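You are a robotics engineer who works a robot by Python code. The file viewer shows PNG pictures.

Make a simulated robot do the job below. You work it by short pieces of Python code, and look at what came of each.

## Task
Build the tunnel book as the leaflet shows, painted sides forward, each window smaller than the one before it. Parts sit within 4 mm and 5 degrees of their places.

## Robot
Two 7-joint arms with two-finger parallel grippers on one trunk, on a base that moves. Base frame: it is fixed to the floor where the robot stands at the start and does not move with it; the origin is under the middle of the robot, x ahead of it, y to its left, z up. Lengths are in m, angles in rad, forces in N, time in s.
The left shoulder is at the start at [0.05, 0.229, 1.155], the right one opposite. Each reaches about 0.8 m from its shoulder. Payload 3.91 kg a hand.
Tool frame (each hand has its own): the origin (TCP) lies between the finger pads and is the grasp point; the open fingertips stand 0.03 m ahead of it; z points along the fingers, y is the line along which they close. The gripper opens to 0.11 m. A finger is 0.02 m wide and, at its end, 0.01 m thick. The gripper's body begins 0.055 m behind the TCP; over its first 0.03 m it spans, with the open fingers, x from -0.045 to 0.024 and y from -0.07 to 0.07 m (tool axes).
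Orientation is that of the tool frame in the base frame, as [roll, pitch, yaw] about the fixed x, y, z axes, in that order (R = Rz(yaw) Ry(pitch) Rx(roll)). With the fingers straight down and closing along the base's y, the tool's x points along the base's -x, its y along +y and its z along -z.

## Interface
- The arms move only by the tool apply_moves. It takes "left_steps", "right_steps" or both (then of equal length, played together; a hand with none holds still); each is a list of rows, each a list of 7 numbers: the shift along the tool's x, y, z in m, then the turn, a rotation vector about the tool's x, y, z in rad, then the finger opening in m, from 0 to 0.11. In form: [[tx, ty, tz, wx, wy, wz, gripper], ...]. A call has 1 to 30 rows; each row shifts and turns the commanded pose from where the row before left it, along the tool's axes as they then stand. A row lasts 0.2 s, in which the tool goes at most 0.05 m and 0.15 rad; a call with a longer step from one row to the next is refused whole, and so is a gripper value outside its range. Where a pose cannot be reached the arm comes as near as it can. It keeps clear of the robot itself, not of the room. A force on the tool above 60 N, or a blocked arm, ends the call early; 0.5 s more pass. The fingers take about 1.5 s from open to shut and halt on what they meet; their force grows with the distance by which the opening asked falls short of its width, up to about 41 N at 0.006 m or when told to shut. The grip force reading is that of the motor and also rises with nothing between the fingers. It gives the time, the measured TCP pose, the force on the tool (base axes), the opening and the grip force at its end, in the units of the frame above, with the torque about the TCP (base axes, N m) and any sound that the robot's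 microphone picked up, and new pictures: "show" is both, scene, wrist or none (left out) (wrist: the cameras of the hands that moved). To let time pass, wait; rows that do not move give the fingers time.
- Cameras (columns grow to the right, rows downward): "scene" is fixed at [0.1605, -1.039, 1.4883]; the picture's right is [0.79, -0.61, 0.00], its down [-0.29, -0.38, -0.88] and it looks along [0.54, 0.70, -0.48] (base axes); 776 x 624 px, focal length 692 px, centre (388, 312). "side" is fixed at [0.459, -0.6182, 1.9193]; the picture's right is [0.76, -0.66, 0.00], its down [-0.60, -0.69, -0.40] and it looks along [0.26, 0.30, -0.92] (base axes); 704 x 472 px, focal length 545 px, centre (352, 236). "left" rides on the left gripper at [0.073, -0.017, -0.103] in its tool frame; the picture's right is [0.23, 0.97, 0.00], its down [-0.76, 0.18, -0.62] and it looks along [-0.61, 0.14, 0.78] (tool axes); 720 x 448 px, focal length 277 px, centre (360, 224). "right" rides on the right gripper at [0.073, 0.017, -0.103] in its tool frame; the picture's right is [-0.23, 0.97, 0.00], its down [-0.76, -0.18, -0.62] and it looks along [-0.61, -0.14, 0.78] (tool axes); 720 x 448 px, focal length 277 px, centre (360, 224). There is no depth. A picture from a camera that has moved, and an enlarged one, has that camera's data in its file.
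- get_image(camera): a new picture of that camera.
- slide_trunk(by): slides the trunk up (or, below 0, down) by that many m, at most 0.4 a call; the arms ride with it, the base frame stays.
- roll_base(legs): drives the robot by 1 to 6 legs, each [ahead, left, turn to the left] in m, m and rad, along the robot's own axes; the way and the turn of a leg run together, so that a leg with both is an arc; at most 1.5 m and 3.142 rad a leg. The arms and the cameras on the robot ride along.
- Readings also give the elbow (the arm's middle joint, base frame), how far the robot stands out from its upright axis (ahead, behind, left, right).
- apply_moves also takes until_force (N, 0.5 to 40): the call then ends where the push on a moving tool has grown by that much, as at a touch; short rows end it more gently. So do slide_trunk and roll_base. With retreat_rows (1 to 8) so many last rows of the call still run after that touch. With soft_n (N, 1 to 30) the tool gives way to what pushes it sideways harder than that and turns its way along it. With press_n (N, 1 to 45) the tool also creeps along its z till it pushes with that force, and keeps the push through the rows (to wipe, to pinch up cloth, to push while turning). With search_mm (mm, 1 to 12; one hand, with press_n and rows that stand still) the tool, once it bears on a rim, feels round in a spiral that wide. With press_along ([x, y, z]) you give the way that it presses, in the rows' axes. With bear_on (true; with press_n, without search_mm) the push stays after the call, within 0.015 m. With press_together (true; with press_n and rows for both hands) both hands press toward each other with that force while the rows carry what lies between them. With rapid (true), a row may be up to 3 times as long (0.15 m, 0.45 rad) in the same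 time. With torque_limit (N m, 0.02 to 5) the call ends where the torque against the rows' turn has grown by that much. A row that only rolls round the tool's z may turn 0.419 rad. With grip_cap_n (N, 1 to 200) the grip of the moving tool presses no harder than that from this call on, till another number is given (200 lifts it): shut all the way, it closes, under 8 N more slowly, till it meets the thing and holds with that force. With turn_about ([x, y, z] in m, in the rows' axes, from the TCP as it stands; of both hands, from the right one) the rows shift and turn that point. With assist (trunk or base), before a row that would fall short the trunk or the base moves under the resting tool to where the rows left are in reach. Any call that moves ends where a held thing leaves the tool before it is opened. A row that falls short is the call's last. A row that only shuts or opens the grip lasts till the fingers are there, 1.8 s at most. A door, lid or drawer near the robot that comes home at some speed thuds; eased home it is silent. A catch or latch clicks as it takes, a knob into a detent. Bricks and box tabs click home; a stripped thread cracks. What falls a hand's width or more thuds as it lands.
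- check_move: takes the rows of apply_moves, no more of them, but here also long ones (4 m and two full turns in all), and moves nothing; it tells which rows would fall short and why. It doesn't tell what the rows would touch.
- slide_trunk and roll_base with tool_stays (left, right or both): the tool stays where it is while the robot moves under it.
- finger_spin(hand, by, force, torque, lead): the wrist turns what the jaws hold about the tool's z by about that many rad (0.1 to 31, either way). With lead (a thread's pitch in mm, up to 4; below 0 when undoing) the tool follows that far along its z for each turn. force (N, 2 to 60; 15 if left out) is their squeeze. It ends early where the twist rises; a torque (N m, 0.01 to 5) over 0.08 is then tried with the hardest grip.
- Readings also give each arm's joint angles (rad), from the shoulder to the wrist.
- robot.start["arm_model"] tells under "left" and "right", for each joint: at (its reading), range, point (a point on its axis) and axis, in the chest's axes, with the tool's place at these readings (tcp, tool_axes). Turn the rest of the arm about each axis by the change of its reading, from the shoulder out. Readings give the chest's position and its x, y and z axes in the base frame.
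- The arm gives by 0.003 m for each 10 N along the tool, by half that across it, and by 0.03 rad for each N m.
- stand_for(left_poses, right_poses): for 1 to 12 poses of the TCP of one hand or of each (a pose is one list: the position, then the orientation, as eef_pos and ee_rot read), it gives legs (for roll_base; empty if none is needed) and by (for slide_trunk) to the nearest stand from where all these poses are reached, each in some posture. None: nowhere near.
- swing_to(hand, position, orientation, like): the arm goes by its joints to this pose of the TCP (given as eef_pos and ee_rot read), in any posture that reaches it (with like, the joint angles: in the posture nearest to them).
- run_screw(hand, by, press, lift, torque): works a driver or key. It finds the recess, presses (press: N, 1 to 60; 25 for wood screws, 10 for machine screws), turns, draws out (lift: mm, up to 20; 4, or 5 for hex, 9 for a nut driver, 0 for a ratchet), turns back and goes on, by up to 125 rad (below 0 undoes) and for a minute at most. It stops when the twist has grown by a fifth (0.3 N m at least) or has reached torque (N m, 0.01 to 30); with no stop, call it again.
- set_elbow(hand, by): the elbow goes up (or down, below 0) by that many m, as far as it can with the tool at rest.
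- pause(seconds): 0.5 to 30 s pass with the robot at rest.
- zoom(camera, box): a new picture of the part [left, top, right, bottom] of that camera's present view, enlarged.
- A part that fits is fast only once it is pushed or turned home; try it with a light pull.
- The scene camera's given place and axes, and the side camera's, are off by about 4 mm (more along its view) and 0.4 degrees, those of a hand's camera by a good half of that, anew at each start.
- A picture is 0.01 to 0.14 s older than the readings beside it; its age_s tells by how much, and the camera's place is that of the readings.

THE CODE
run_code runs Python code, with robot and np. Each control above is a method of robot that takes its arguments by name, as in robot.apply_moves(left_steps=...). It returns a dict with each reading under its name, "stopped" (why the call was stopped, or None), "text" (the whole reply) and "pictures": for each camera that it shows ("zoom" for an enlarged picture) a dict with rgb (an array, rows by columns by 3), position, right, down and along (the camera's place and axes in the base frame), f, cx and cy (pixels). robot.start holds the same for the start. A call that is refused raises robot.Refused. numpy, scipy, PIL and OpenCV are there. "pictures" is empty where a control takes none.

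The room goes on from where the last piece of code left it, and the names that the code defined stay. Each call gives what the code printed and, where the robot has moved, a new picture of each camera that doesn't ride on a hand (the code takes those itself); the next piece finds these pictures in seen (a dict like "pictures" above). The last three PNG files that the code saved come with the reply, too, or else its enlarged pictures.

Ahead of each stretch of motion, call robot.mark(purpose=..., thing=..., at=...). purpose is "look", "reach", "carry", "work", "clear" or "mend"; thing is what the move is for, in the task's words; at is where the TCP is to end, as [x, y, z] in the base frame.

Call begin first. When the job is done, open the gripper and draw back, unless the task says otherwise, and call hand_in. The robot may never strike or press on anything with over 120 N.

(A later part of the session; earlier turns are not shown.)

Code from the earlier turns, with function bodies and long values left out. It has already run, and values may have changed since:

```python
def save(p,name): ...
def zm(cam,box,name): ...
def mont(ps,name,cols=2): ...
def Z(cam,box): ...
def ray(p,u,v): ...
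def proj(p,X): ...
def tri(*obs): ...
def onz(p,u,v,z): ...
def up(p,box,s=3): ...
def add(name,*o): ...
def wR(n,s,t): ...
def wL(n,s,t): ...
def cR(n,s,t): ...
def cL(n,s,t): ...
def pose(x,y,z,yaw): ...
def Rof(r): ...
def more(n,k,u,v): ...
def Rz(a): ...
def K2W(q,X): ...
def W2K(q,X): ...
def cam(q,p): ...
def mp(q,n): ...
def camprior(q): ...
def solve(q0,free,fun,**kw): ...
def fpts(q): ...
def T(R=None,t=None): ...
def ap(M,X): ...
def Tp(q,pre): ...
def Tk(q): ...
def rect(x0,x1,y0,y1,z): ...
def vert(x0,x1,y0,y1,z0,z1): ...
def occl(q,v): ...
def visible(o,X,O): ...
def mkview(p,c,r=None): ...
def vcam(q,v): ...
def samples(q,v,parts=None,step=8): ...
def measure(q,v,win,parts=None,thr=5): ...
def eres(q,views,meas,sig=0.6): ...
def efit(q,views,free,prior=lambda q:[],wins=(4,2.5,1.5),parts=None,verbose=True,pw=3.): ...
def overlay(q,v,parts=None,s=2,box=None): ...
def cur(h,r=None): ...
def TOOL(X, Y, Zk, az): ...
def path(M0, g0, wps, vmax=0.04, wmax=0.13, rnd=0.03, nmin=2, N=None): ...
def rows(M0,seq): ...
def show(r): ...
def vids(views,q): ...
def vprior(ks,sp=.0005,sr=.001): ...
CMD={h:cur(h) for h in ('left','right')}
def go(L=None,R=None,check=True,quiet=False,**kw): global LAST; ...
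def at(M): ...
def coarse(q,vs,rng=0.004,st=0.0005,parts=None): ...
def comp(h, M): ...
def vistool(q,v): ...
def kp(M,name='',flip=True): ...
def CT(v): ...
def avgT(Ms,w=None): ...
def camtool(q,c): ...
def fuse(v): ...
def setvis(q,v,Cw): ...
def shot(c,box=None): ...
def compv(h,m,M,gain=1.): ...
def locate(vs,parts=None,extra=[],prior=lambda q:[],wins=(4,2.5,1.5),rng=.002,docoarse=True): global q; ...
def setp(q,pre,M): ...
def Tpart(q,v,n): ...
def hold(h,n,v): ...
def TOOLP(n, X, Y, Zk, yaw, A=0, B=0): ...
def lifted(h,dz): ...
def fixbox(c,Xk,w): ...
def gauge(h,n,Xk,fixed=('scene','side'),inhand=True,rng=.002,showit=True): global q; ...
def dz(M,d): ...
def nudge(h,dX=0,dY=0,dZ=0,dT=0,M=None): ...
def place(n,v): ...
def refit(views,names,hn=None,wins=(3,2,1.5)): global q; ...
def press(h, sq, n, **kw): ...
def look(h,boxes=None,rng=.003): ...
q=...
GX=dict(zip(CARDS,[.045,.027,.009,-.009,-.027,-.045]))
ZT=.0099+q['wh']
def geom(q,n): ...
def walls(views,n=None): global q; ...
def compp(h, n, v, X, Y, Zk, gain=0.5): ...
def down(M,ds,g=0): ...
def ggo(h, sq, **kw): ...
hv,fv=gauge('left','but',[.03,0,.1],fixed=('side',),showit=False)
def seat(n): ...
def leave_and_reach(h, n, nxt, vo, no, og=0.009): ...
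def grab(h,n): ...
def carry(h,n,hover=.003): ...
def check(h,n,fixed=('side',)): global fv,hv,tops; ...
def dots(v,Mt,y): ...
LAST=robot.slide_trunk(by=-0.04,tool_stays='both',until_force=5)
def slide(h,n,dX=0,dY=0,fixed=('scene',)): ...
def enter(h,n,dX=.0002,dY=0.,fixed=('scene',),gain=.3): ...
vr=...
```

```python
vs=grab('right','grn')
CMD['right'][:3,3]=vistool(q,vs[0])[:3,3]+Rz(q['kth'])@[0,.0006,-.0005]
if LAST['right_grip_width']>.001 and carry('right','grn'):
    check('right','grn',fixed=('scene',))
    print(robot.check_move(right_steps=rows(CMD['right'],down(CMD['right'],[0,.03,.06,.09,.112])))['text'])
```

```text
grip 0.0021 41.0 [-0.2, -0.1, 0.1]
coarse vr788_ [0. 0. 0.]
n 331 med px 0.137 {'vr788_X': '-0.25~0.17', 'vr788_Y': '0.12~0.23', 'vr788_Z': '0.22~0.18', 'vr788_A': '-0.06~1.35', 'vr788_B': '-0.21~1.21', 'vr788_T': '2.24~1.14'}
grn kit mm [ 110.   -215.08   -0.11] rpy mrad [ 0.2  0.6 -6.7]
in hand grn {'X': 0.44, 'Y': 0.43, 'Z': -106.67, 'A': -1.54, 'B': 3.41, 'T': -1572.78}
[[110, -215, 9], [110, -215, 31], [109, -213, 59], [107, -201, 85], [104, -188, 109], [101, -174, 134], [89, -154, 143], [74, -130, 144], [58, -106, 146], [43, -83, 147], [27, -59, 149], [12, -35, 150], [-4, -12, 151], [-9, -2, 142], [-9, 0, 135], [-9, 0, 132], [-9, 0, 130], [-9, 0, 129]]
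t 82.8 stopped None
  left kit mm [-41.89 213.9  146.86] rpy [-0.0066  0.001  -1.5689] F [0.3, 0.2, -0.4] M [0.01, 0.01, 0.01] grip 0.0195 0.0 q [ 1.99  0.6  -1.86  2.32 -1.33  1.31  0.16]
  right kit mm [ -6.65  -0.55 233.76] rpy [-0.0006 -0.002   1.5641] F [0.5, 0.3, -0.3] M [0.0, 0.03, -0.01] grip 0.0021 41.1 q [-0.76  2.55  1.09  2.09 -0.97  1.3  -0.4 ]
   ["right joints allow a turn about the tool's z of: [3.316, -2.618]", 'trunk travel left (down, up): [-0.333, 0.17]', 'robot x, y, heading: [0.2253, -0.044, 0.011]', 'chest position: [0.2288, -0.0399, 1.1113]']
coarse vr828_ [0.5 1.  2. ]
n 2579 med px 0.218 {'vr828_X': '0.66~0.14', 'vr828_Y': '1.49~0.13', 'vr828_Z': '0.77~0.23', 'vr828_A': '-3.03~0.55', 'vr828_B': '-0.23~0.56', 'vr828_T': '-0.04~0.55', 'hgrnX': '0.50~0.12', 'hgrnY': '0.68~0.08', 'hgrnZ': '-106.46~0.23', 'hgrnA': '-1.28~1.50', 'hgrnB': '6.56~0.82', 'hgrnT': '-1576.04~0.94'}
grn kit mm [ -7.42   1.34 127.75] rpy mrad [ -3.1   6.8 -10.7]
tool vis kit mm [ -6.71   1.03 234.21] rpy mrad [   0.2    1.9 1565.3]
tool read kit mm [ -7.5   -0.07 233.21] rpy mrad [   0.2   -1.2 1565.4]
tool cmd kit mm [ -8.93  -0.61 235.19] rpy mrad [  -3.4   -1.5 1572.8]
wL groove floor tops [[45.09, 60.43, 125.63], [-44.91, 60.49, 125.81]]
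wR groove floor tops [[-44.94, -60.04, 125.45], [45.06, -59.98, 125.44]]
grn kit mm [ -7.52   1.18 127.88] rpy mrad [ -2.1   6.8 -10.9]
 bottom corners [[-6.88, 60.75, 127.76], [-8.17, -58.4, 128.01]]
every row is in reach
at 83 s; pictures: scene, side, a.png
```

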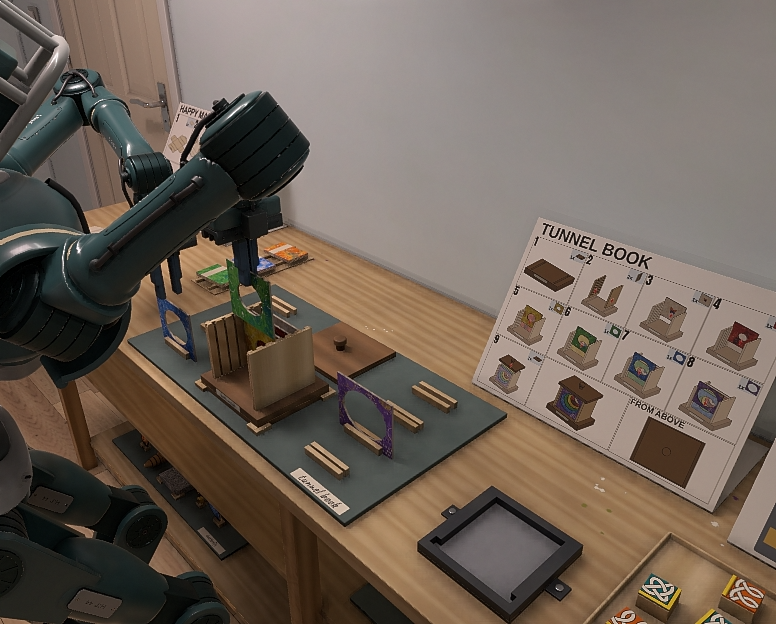

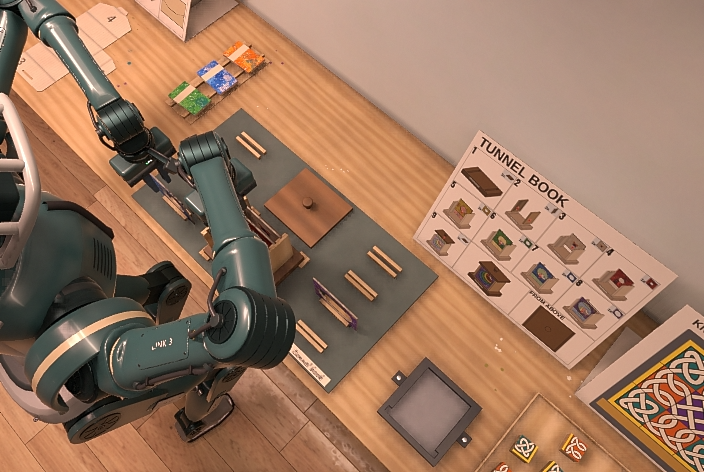

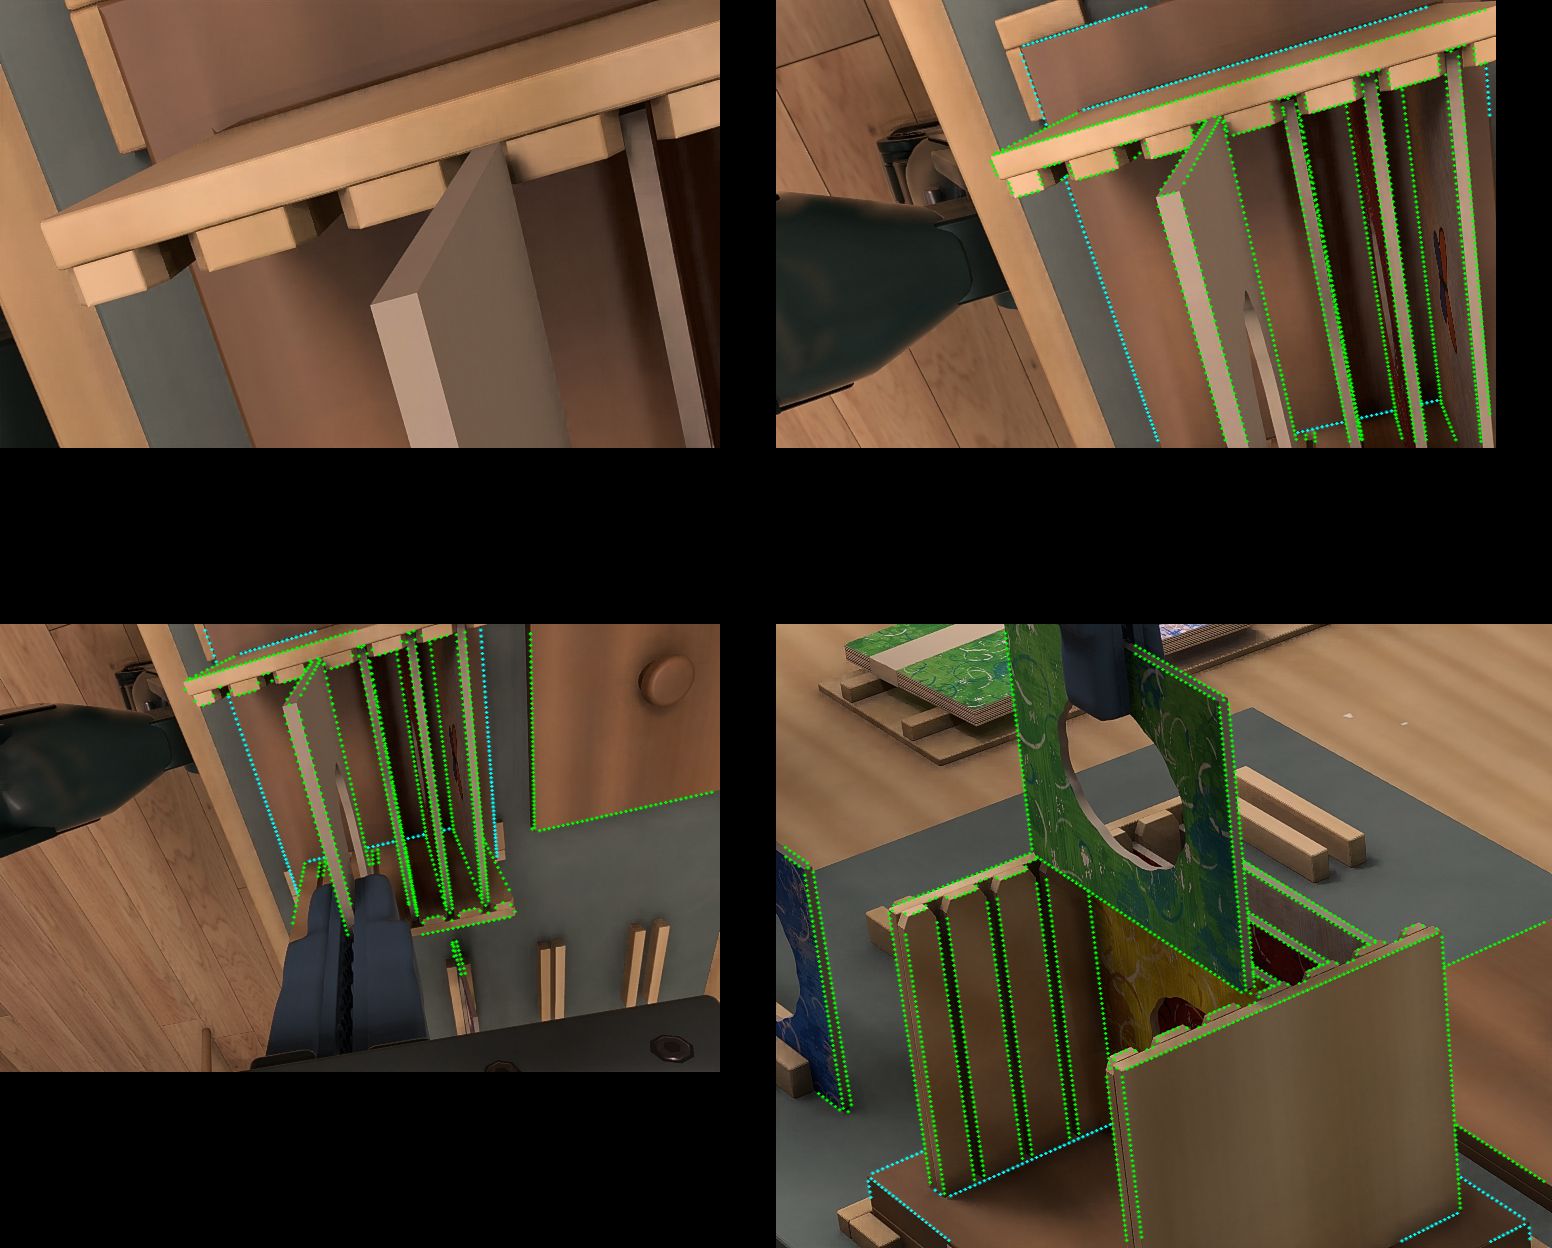

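```python
enter('right','grn',dX=.0002,dY=.0002,gain=.6)
```

```text
t 84.4 stopped None
  left kit mm [-41.79 213.89 146.86] rpy [-0.0066  0.001  -1.5669] F [0.8, 0.4, 0.0] M [0.01, -0.01, 0.01] grip 0.0195 0.0 q [ 1.99  0.6  -1.86  2.32 -1.33  1.31  0.16]
  right kit mm [ -9.    -2.04 221.66] rpy [-0.0116 -0.003   1.5751] F [-0.6, -0.6, -0.1] M [-0.01, -0.01, 0.0] grip 0.0021 40.8 q [-0.77  2.54  1.07  2.13 -1.01  1.26 -0.38]
   ["right joints allow a turn about the tool's z of: [3.316, -2.618]", 'trunk travel left (down, up): [-0.333, 0.17]', 'robot x, y, heading: [0.2253, -0.044, 0.011]', 'chest position: [0.2289, -0.0399, 1.1113]']
coarse vr844_ [0.5 1.5 0. ]
n 2483 med px 0.207 {'vr844_X': '0.75~0.13', 'vr844_Y': '1.74~0.12', 'vr844_Z': '-0.56~0.19', 'vr844_A': '-2.42~0.53', 'vr844_B': '0.46~0.56', 'vr844_T': '0.07~0.52', 'hgrnX': '0.52~0.14', 'hgrnY': '0.75~0.08', 'hgrnZ': '-106.54~0.20', 'hgrnA': '-1.25~1.63', 'hgrnB': '6.60~0.90', 'hgrnT': '-1577.34~0.98'}
grn kit mm [ -8.56  -0.27 114.44] rpy mrad [-1.8 -4.2 -2.7]
tool vis kit mm [ -8.96  -0.72 220.98] rpy mrad [ -10.8    0.6 1574.6]
tool read kit mm [ -9.8   -2.13 221.35] rpy mrad [ -11.5   -1.7 1574.5]
tool cmd kit mm [-10.64  -1.71 220.83] rpy mrad [  -7.5   -2.8 1579.3]
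wL groove floor tops [[45.33, 60.51, 125.56], [-44.67, 60.57, 125.88]]
wR groove floor tops [[-44.98, -59.91, 125.44], [45.02, -59.95, 125.45]]
grn kit mm [ -8.53  -0.25 114.38] rpy mrad [-2.3 -3.6 -3.2]
 bottom corners [[-8.34, 59.33, 114.24], [-8.72, -59.83, 114.51]]
at 84 s; pictures: scene, side, a.png
```

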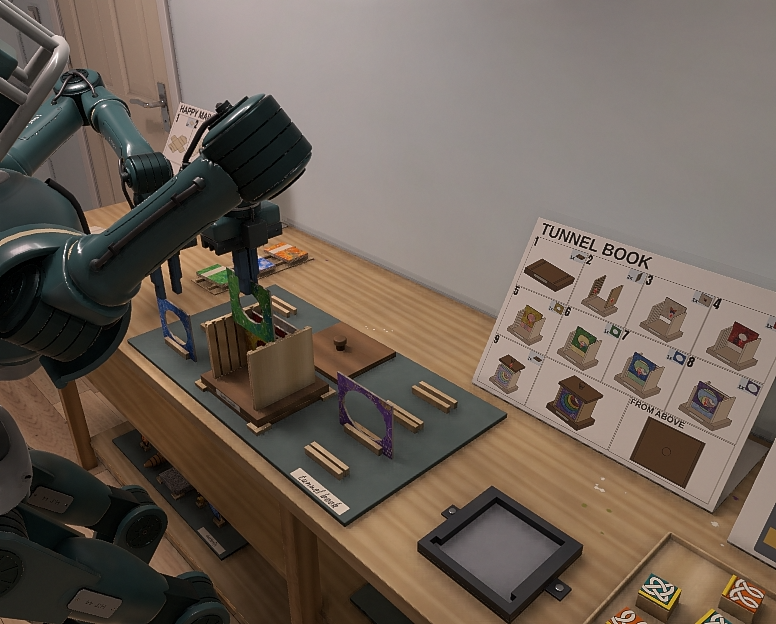

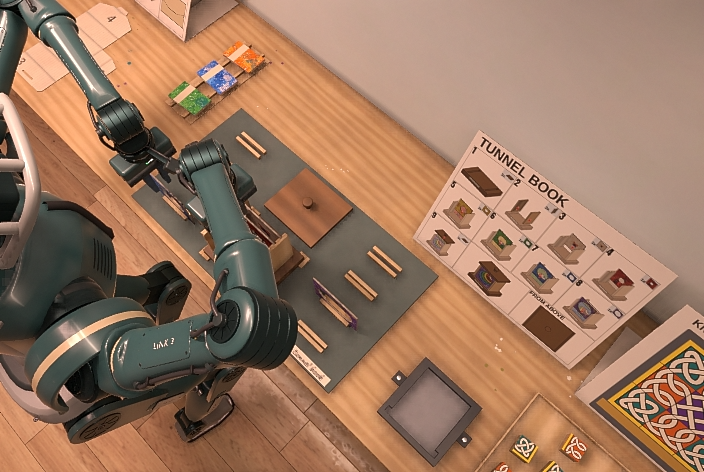

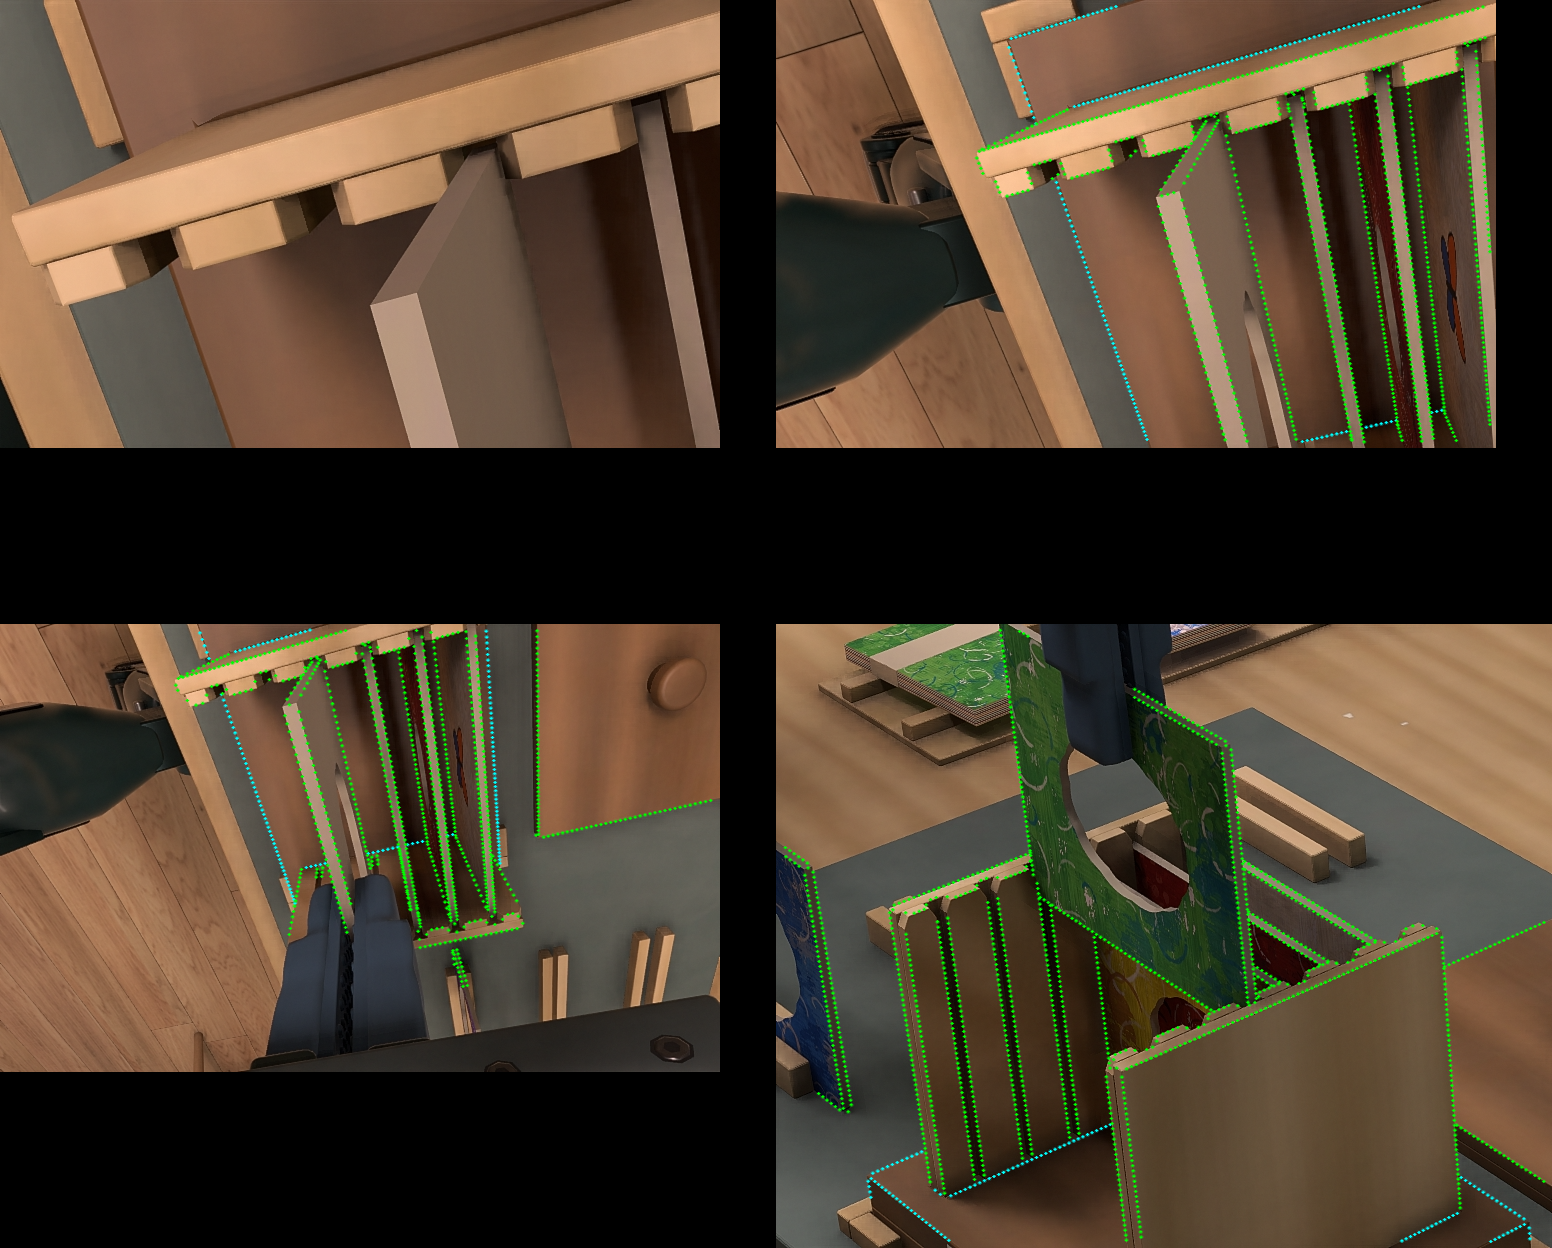

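```python
slide('right','grn',dX=-.0002,dY=.0003)
```

```text
t 89.0 stopped stopped in row 11 (right hand): the force on the tool changed by as much as was asked; the commanded pose now lies on the row's line, as far along as the tool got
  left kit mm [-42.   213.81 146.56] rpy [-0.0066  0.001  -1.5689] F [0.1, 0.0, 0.2] M [0.01, 0.0, -0.01] grip 0.0195 0.0 q [ 1.99  0.6  -1.86  2.32 -1.34  1.31  0.16]
  right kit mm [ -9.4   -2.   127.86] rpy [-0.0116 -0.003   1.5751] F [1.5, 0.0, 0.0] M [0.01, 0.0, 0.02] grip 0.0021 41.3 q [-1.01  2.56  1.01  2.2  -1.31  1.13 -0.23]
   ["right joints allow a turn about the tool's z of: [3.142, -2.793]", 'trunk travel left (down, up): [-0.333, 0.17]', 'robot x, y, heading: [0.2253, -0.044, 0.011]', 'chest position: [0.2281, -0.0396, 1.114]', "stopped in row 11 (right hand): the force on the tool changed by as much as was asked; the commanded pose now lies on the row's line, as far along as the tool got"]
coarse vr890_ [0. 2. 0.]
n 2109 med px 0.229 {'vr890_X': '0.01~0.06', 'vr890_Y': '2.47~0.05', 'vr890_Z': '0.17~0.09', 'vr890_A': '-3.26~0.34', 'vr890_B': '0.63~0.43', 'vr890_T': '1.21~0.39', 'hgrnX': '0.50~0.70', 'hgrnY': '0.73~0.40', 'hgrnZ': '-106.73~0.26', 'hgrnA': '-1.12~4.70', 'hgrnB': '6.49~4.12', 'hgrnT': '-1576.60~2.25'}
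grn kit mm [-8.56  0.59 21.63] rpy mrad [-2.  -5.2 -0.7]
tool vis kit mm [ -9.08   0.18 128.36] rpy mrad [ -11.7    0.9 1575.9]
tool read kit mm [ -9.31  -1.91 127.94] rpy mrad [ -12.6   -2.3 1574.7]
tool cmd kit mm [-10.84  -1.41 127.03] rpy mrad [  -7.5   -2.8 1579.3]
wL groove floor tops [[45.32, 60.42, 125.54], [-44.68, 60.57, 125.91]]
wR groove floor tops [[-45.06, -59.72, 125.43], [44.93, -59.87, 125.46]]
grn kit mm [-8.56  0.58 21.59] rpy mrad [-2.2 -5.2 -0.1]
 bottom corners [[-8.55, 60.16, 21.46], [-8.57, -58.99, 21.72]]
at 89 s; pictures: scene, side, a.png
```

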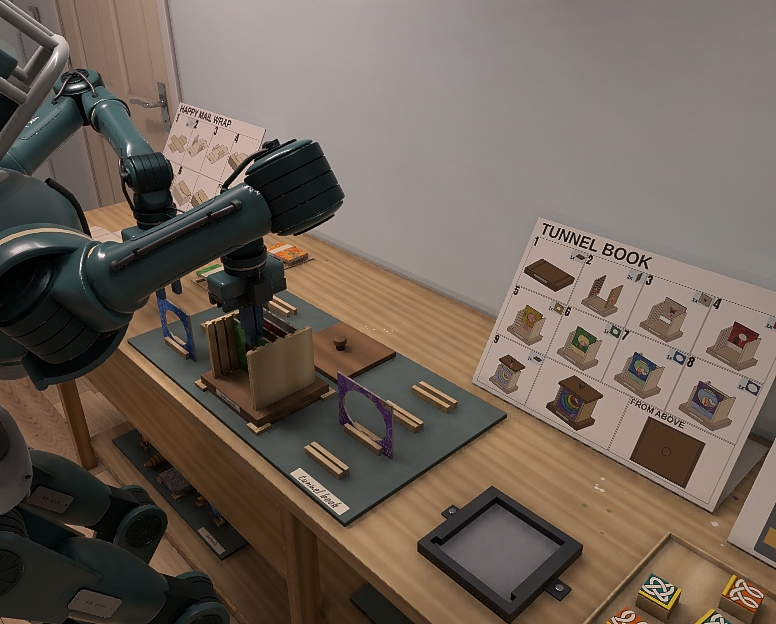

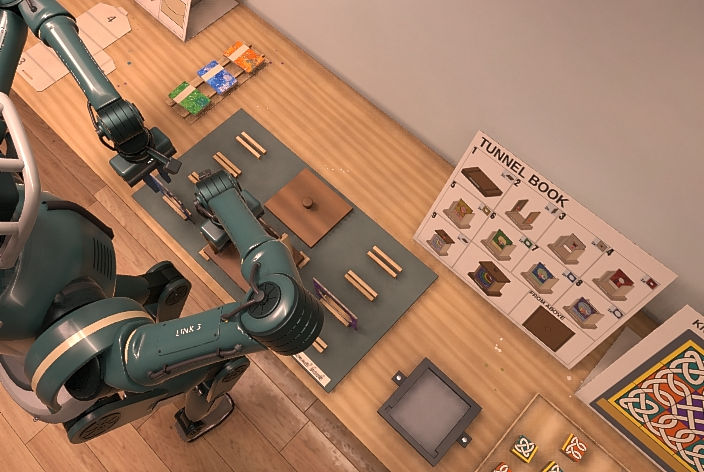

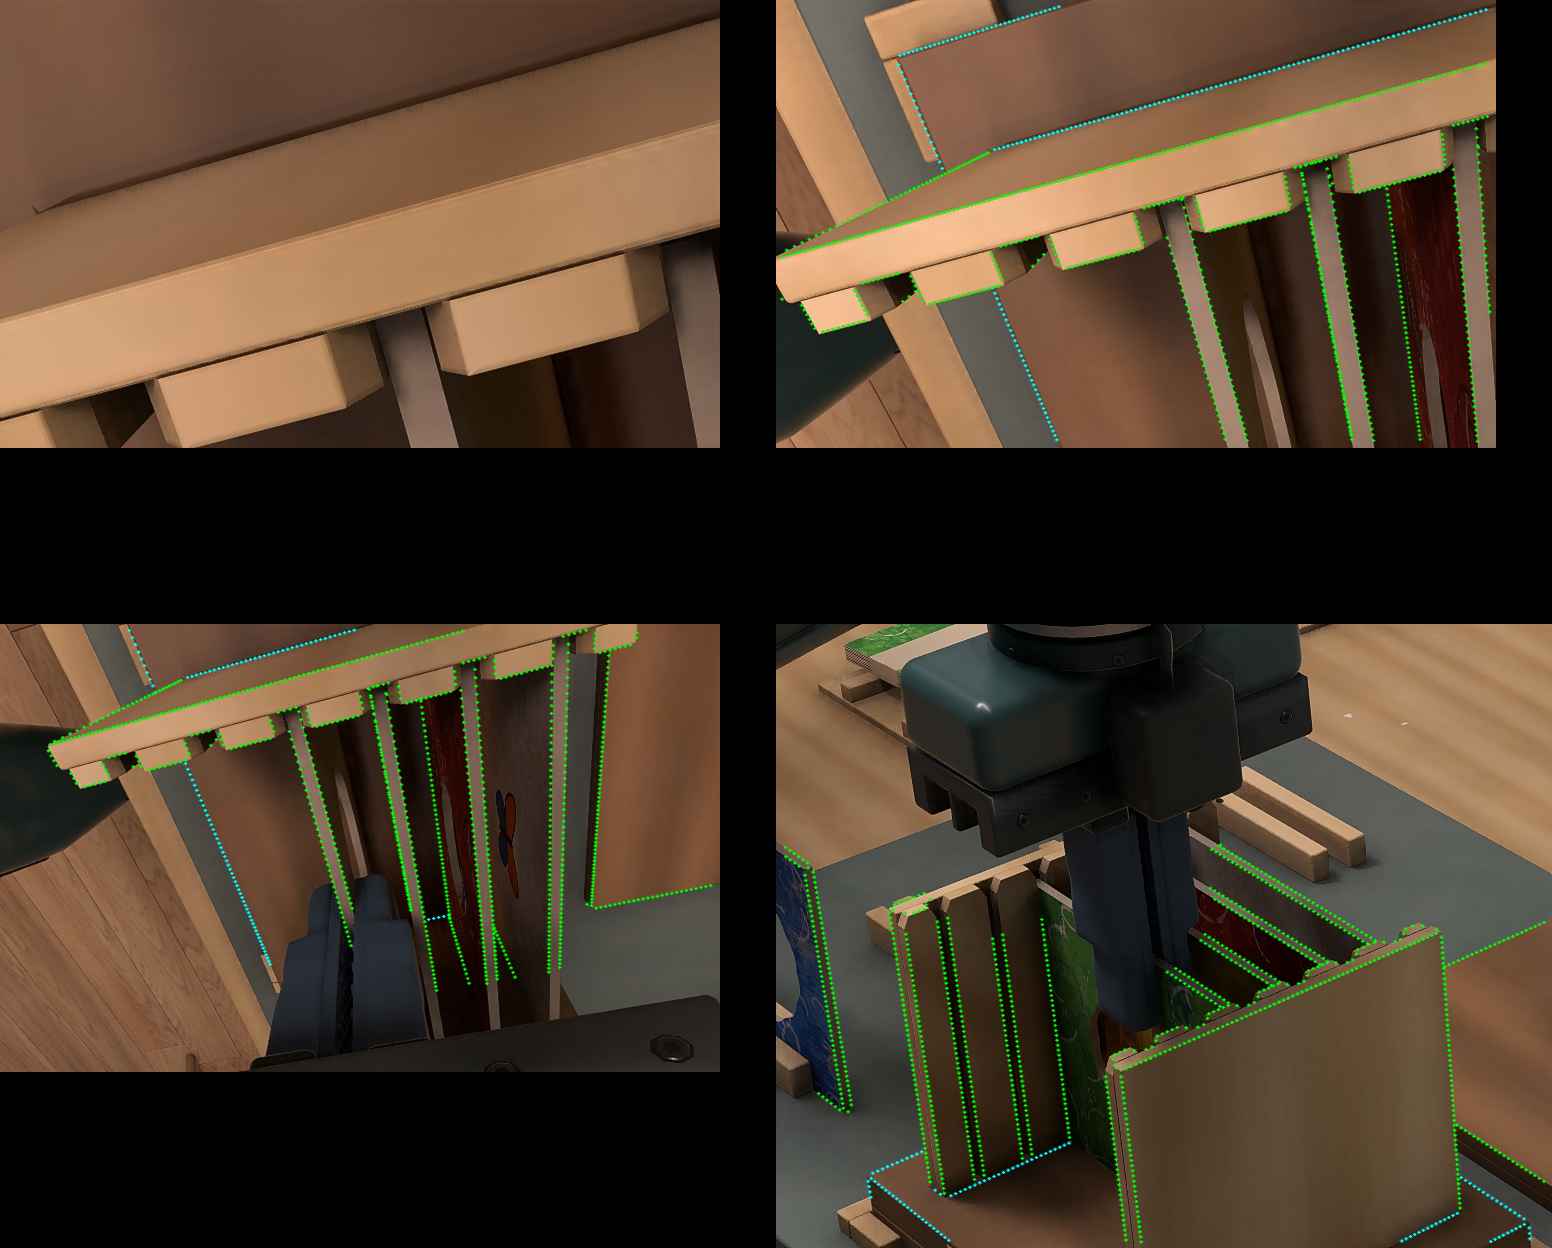

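```python
vl=look('left')
if leave_and_reach('right','grn','pur',vl[0],'blu'):
    vl=look('left'); sv=shot('side',fixbox('side',[0,0,.07],150)); mont([overlay(q,vl[0],s=1),sv],'a.png')
```

```text
coarse vl890_ [ 0.5  0.5 -1. ]
n 160 med px 0.063 {'vl890_X': '0.52~0.33', 'vl890_Y': '0.23~0.38', 'vl890_Z': '0.12~0.96', 'vl890_A': '0.20~1.76', 'vl890_B': '-1.00~1.69', 'vl890_T': '0.64~1.45'}
tool vis kit mm [-42.04 213.85 145.62] rpy mrad [   -5.2     1.3 -1568. ]
tool read kit mm [-42.64 213.67 145.51] rpy mrad [   -6.2     1.2 -1568.6]
tool cmd kit mm [-40.   215.   146.32] rpy mrad [    0.      0.  -1570.8]
t 92.6 stopped None
  left kit mm [-40.91 214.71 105.86] rpy [-0.0046  0.001  -1.5689] F [0.4, 0.1, 0.1] M [0.0, -0.01, -0.01] grip 0.0147 0.1 q [ 1.91  0.58 -1.93  2.33 -1.47  1.26  0.2 ]
  right kit mm [  35.59 -214.35  147.16] rpy [0.0016 0.     1.5671] F [0.9, 0.0, -0.8] M [0.0, 0.0, 0.01] grip 0.0201 0.1 q [-0.85  2.02  0.81  1.97 -1.33  1.38 -0.94]
   ["left joints allow a turn about the tool's z of: [3.142, -2.793]", "right joints allow a turn about the tool's z of: [4.189, -2.094]", 'trunk travel left (down, up): [-0.333, 0.17]', 'robot x, y, heading: [0.2253, -0.044, 0.011]', 'chest position: [0.2273, -0.0389, 1.1122]']
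coarse vl926_ [1.5 0.  2. ]
n 148 med px 0.116 {'vl926_X': '0.96~0.29', 'vl926_Y': '0.16~0.30', 'vl926_Z': '0.14~0.91', 'vl926_A': '0.07~1.78', 'vl926_B': '-0.99~1.61', 'vl926_T': '0.51~1.52'}
tool vis kit mm [-39.95 215.03 106.01] rpy mrad [   -3.7     1.7 -1567.9]
tool read kit mm [-40.98 214.97 105.89] rpy mrad [   -4.7     1.7 -1568.4]
tool cmd kit mm [-37.96 216.15 107.02] rpy mrad [    3.1    -0.8 -1572.5]
at 93 s; pictures: scene, side, a.png
```

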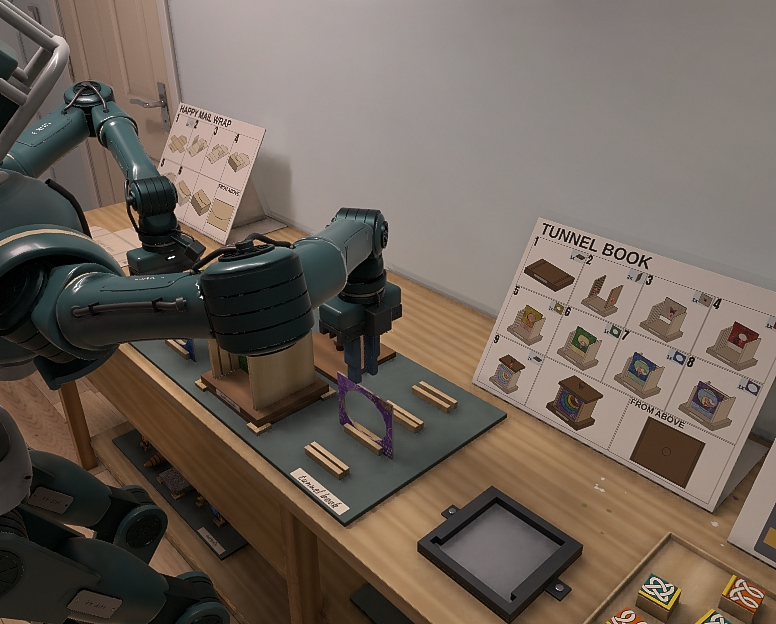

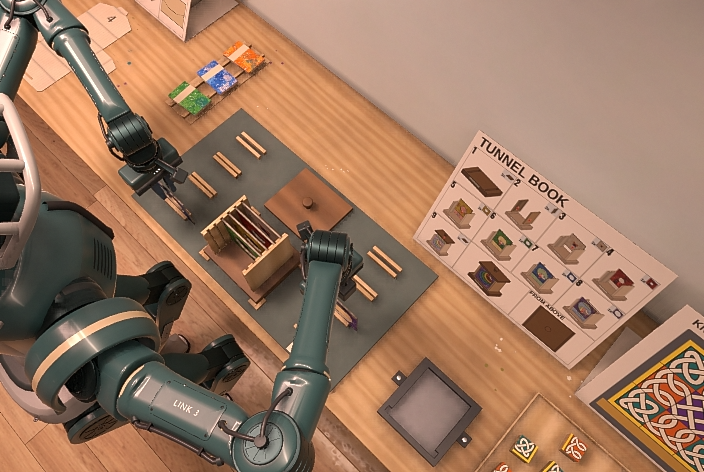

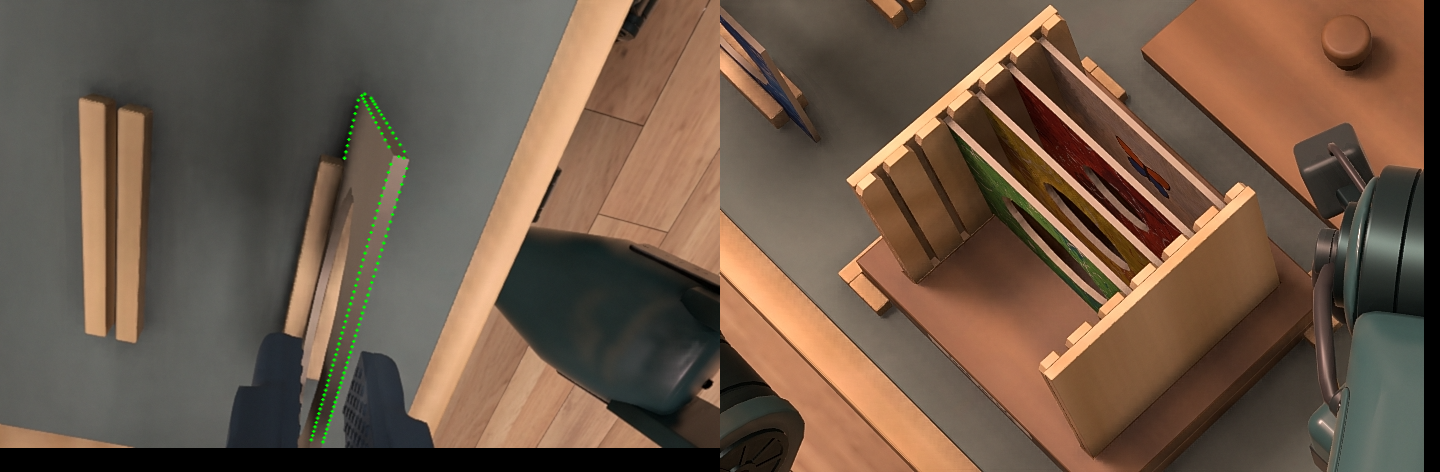

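```python
vs=grab('left','blu')
CMD['left'][:3,3]+=Rz(q['kth'])@[-.001,-.0007,-.0005]
if LAST['left_grip_width']>.001 and carry('left','blu'):
    check('left','blu',fixed=('side',))
    print(robot.check_move(left_steps=rows(CMD['left'],down(CMD['left'],[0,.03,.06,.09,.112])))['text'])
```

```text
grip 0.0021 40.9 [0.4, 1.0, 0.4]
coarse vl933_ [1.5 0.  2. ]
n 108 med px 0.076 {'vl933_X': '1.05~0.29', 'vl933_Y': '0.26~0.30', 'vl933_Z': '0.08~0.92', 'vl933_A': '0.19~1.80', 'vl933_B': '-1.24~1.65', 'vl933_T': '0.08~1.79'}
blu kit mm [-40.62 214.97  -0.01] rpy mrad [ 1.1  1.9 -1.6]
in hand blu {'X': 0.1, 'Y': -0.1, 'Z': -106.24, 'A': -0.57, 'B': -1.69, 'T': 1566.82}
[[-39, 215, 10], [-39, 215, 32], [-38, 213, 59], [-36, 202, 84], [-34, 188, 109], [-31, 175, 133], [-30, 152, 143], [-29, 125, 145], [-29, 97, 146], [-28, 69, 148], [-28, 41, 150], [-27, 13, 151], [-27, 2, 142], [-27, 0, 135], [-27, 0, 132], [-27, 0, 130], [-27, 0, 129]]
t 97.0 stopped None
  left kit mm [-27.06  -0.84 235.76] rpy [-0.0046  0.001  -1.5689] F [0.2, -0.4, -0.1] M [0.0, 0.02, -0.02] grip 0.0021 41.3 q [ 2.08 -0.09 -1.66  1.57 -1.06  1.44  0.12]
  right kit mm [  35.58 -214.45  147.46] rpy [0.0016 0.     1.5671] F [0.9, 0.0, -0.3] M [-0.01, -0.01, -0.01] grip 0.0201 0.1 q [-0.86  2.02  0.81  1.97 -1.34  1.37 -0.94]
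   ["left joints allow a turn about the tool's z of: [3.142, -3.316]", 'trunk travel left (down, up): [-0.333, 0.17]', 'robot x, y, heading: [0.2253, -0.044, 0.011]', 'chest position: [0.2282, -0.0398, 1.1146]']
coarse vl970_ [1.  0.5 0. ]
n 2314 med px 0.364 {'vl970_X': '1.32~0.16', 'vl970_Y': '1.48~0.17', 'vl970_Z': '0.71~0.24', 'vl970_A': '-3.50~0.64', 'vl970_B': '0.66~0.64', 'vl970_T': '0.55~0.67', 'hbluX': '0.04~0.17', 'hbluY': '-0.71~0.07', 'hbluZ': '-107.14~0.36', 'hbluA': '-1.68~2.06', 'hbluB': '3.48~0.97', 'hbluT': '1567.67~1.77'}
blu kit mm [-27.57  -0.39 128.58] rpy mrad [-4.7  9.1 -0. ]
tool vis kit mm [-26.26  -0.03 235.72] rpy mrad [   -5.6    -3.  -1567.7]
tool read kit mm [-27.57  -1.02 235.25] rpy mrad [   -4.6     0.4 -1568.2]
tool cmd kit mm [-26.72   0.04 234.76] rpy mrad [   -1.7     0.6 -1566.8]
wL groove floor tops [[45.24, 60.91, 125.56], [-44.76, 61.07, 125.88]]
wR groove floor tops [[-45.17, -60.24, 125.42], [44.83, -60.09, 125.47]]
blu kit mm [-27.69  -0.72 129.05] rpy mrad [-0.8  9.4 -1.2]
 bottom corners [[-27.62, 58.86, 129.0], [-27.76, -60.29, 129.09]]
every row is in reach
at 97 s; pictures: scene, side, a.png
```

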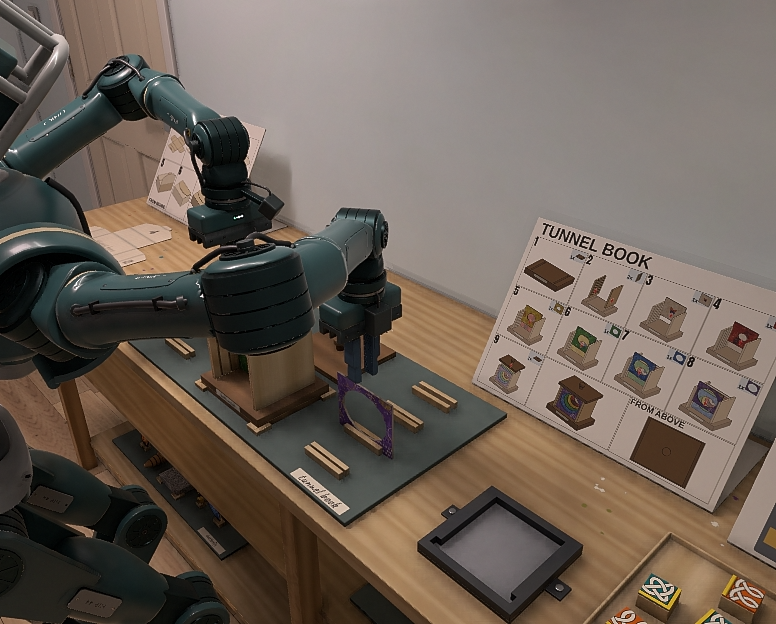

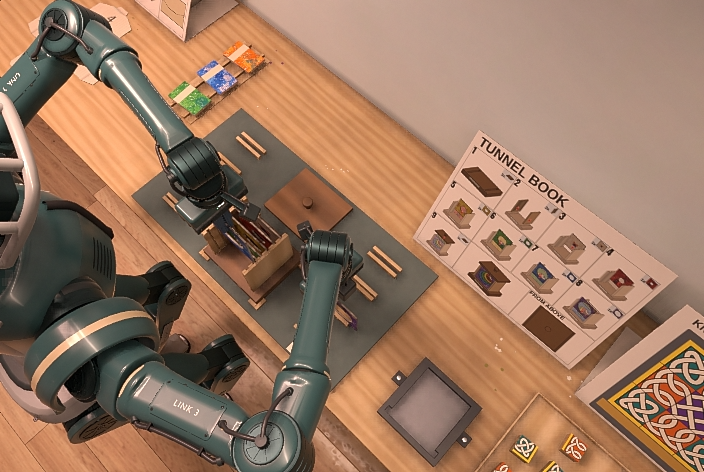

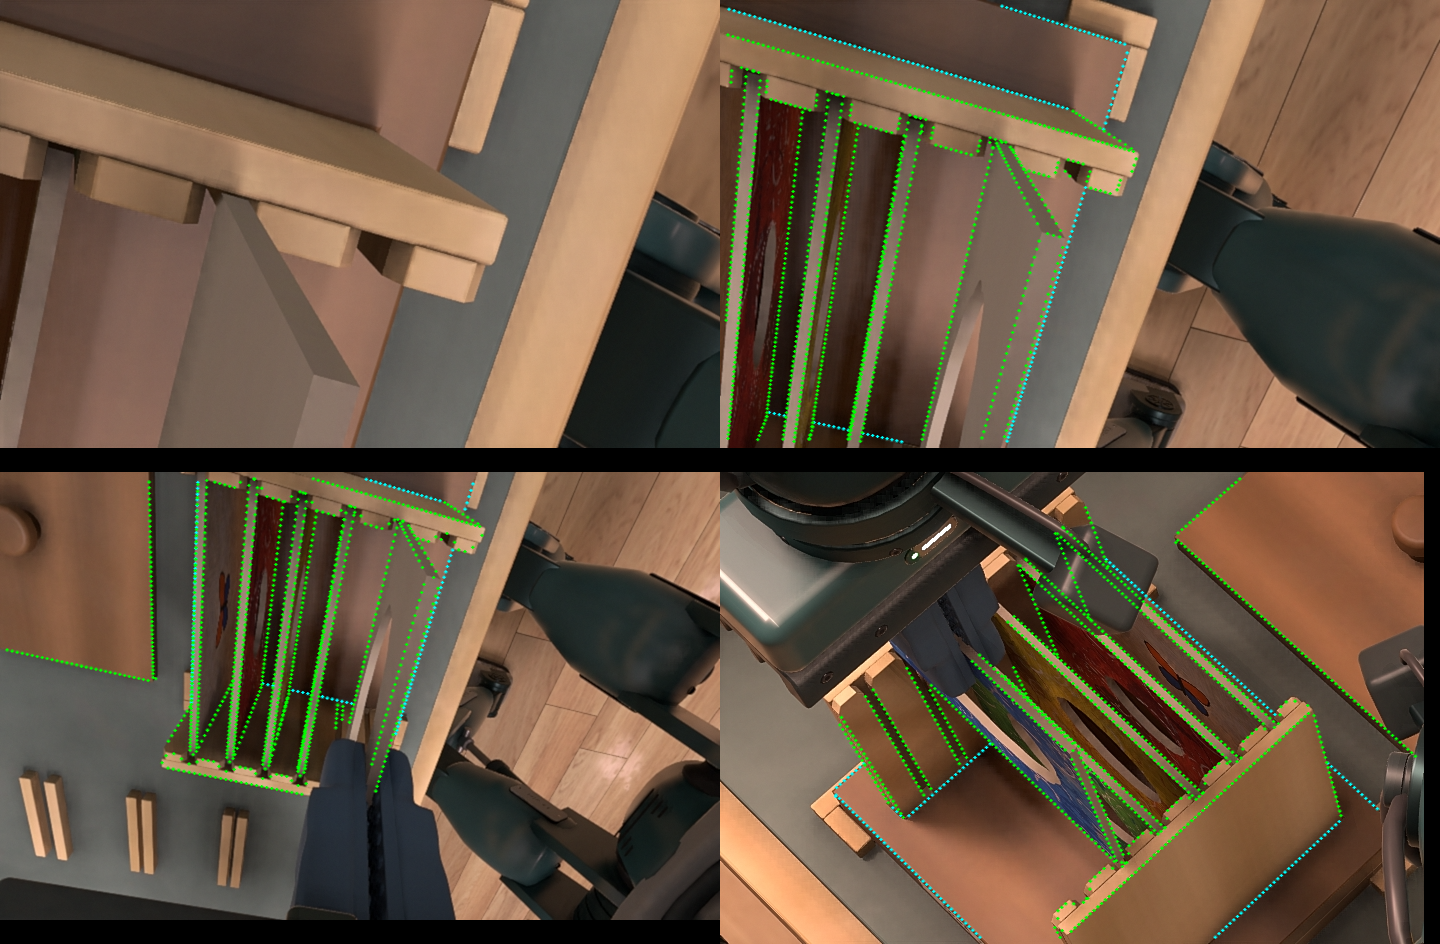

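```python
enter('left','blu',dX=-.0001,dY=.0002,fixed=('side',),gain=.4)
```

```text
t 98.6 stopped None
  left kit mm [-27.1    0.87 218.16] rpy [-0.0046  0.001  -1.5689] F [-0.1, -0.1, 0.0] M [-0.02, -0.03, 0.02] grip 0.0021 40.9 q [ 2.05 -0.08 -1.69  1.6  -1.08  1.41  0.13]
  right kit mm [  35.59 -214.35  147.36] rpy [0.0016 0.     1.5671] F [-0.4, -0.4, -0.8] M [-0.04, -0.02, 0.01] grip 0.0201 0.0 q [-0.86  2.02  0.81  1.97 -1.34  1.37 -0.94]
   ["left joints allow a turn about the tool's z of: [3.142, -3.316]", 'trunk travel left (down, up): [-0.333, 0.17]', 'robot x, y, heading: [0.2253, -0.044, 0.011]', 'chest position: [0.2283, -0.0397, 1.1146]']
coarse vl986_ [1.  0.5 0. ]
n 2251 med px 0.313 {'vl986_X': '1.19~0.15', 'vl986_Y': '0.54~0.13', 'vl986_Z': '1.36~0.22', 'vl986_A': '-0.70~0.58', 'vl986_B': '0.45~0.64', 'vl986_T': '1.26~0.63', 'hbluX': '-0.08~0.19', 'hbluY': '-0.47~0.08', 'hbluZ': '-107.23~0.34', 'hbluA': '-0.79~2.29', 'hbluB': '0.89~0.87', 'hbluT': '1566.96~1.80'}
blu kit mm [-27.49   1.38 112.22] rpy mrad [-0.5  5.8  0.1]
tool vis kit mm [-26.49   1.27 219.45] rpy mrad [   -4.9     0.3 -1566.8]
tool read kit mm [-27.57   0.95 218.13] rpy mrad [   -4.4     0.9 -1568.1]
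tool cmd kit mm [-26.54   0.92 219.24] rpy mrad [    2.1     0.9 -1566.3]
wL groove floor tops [[45.17, 61.7, 125.57], [-44.83, 61.86, 125.86]]
wR groove floor tops [[-45.23, -60.24, 125.42], [44.77, -60.04, 125.47]]
blu kit mm [-27.56   1.37 112.68] rpy mrad [-0.1  5.9 -0.6]
 bottom corners [[-27.53, 60.95, 112.68], [-27.6, -58.2, 112.69]]
at 99 s; pictures: scene, side, a.png
```

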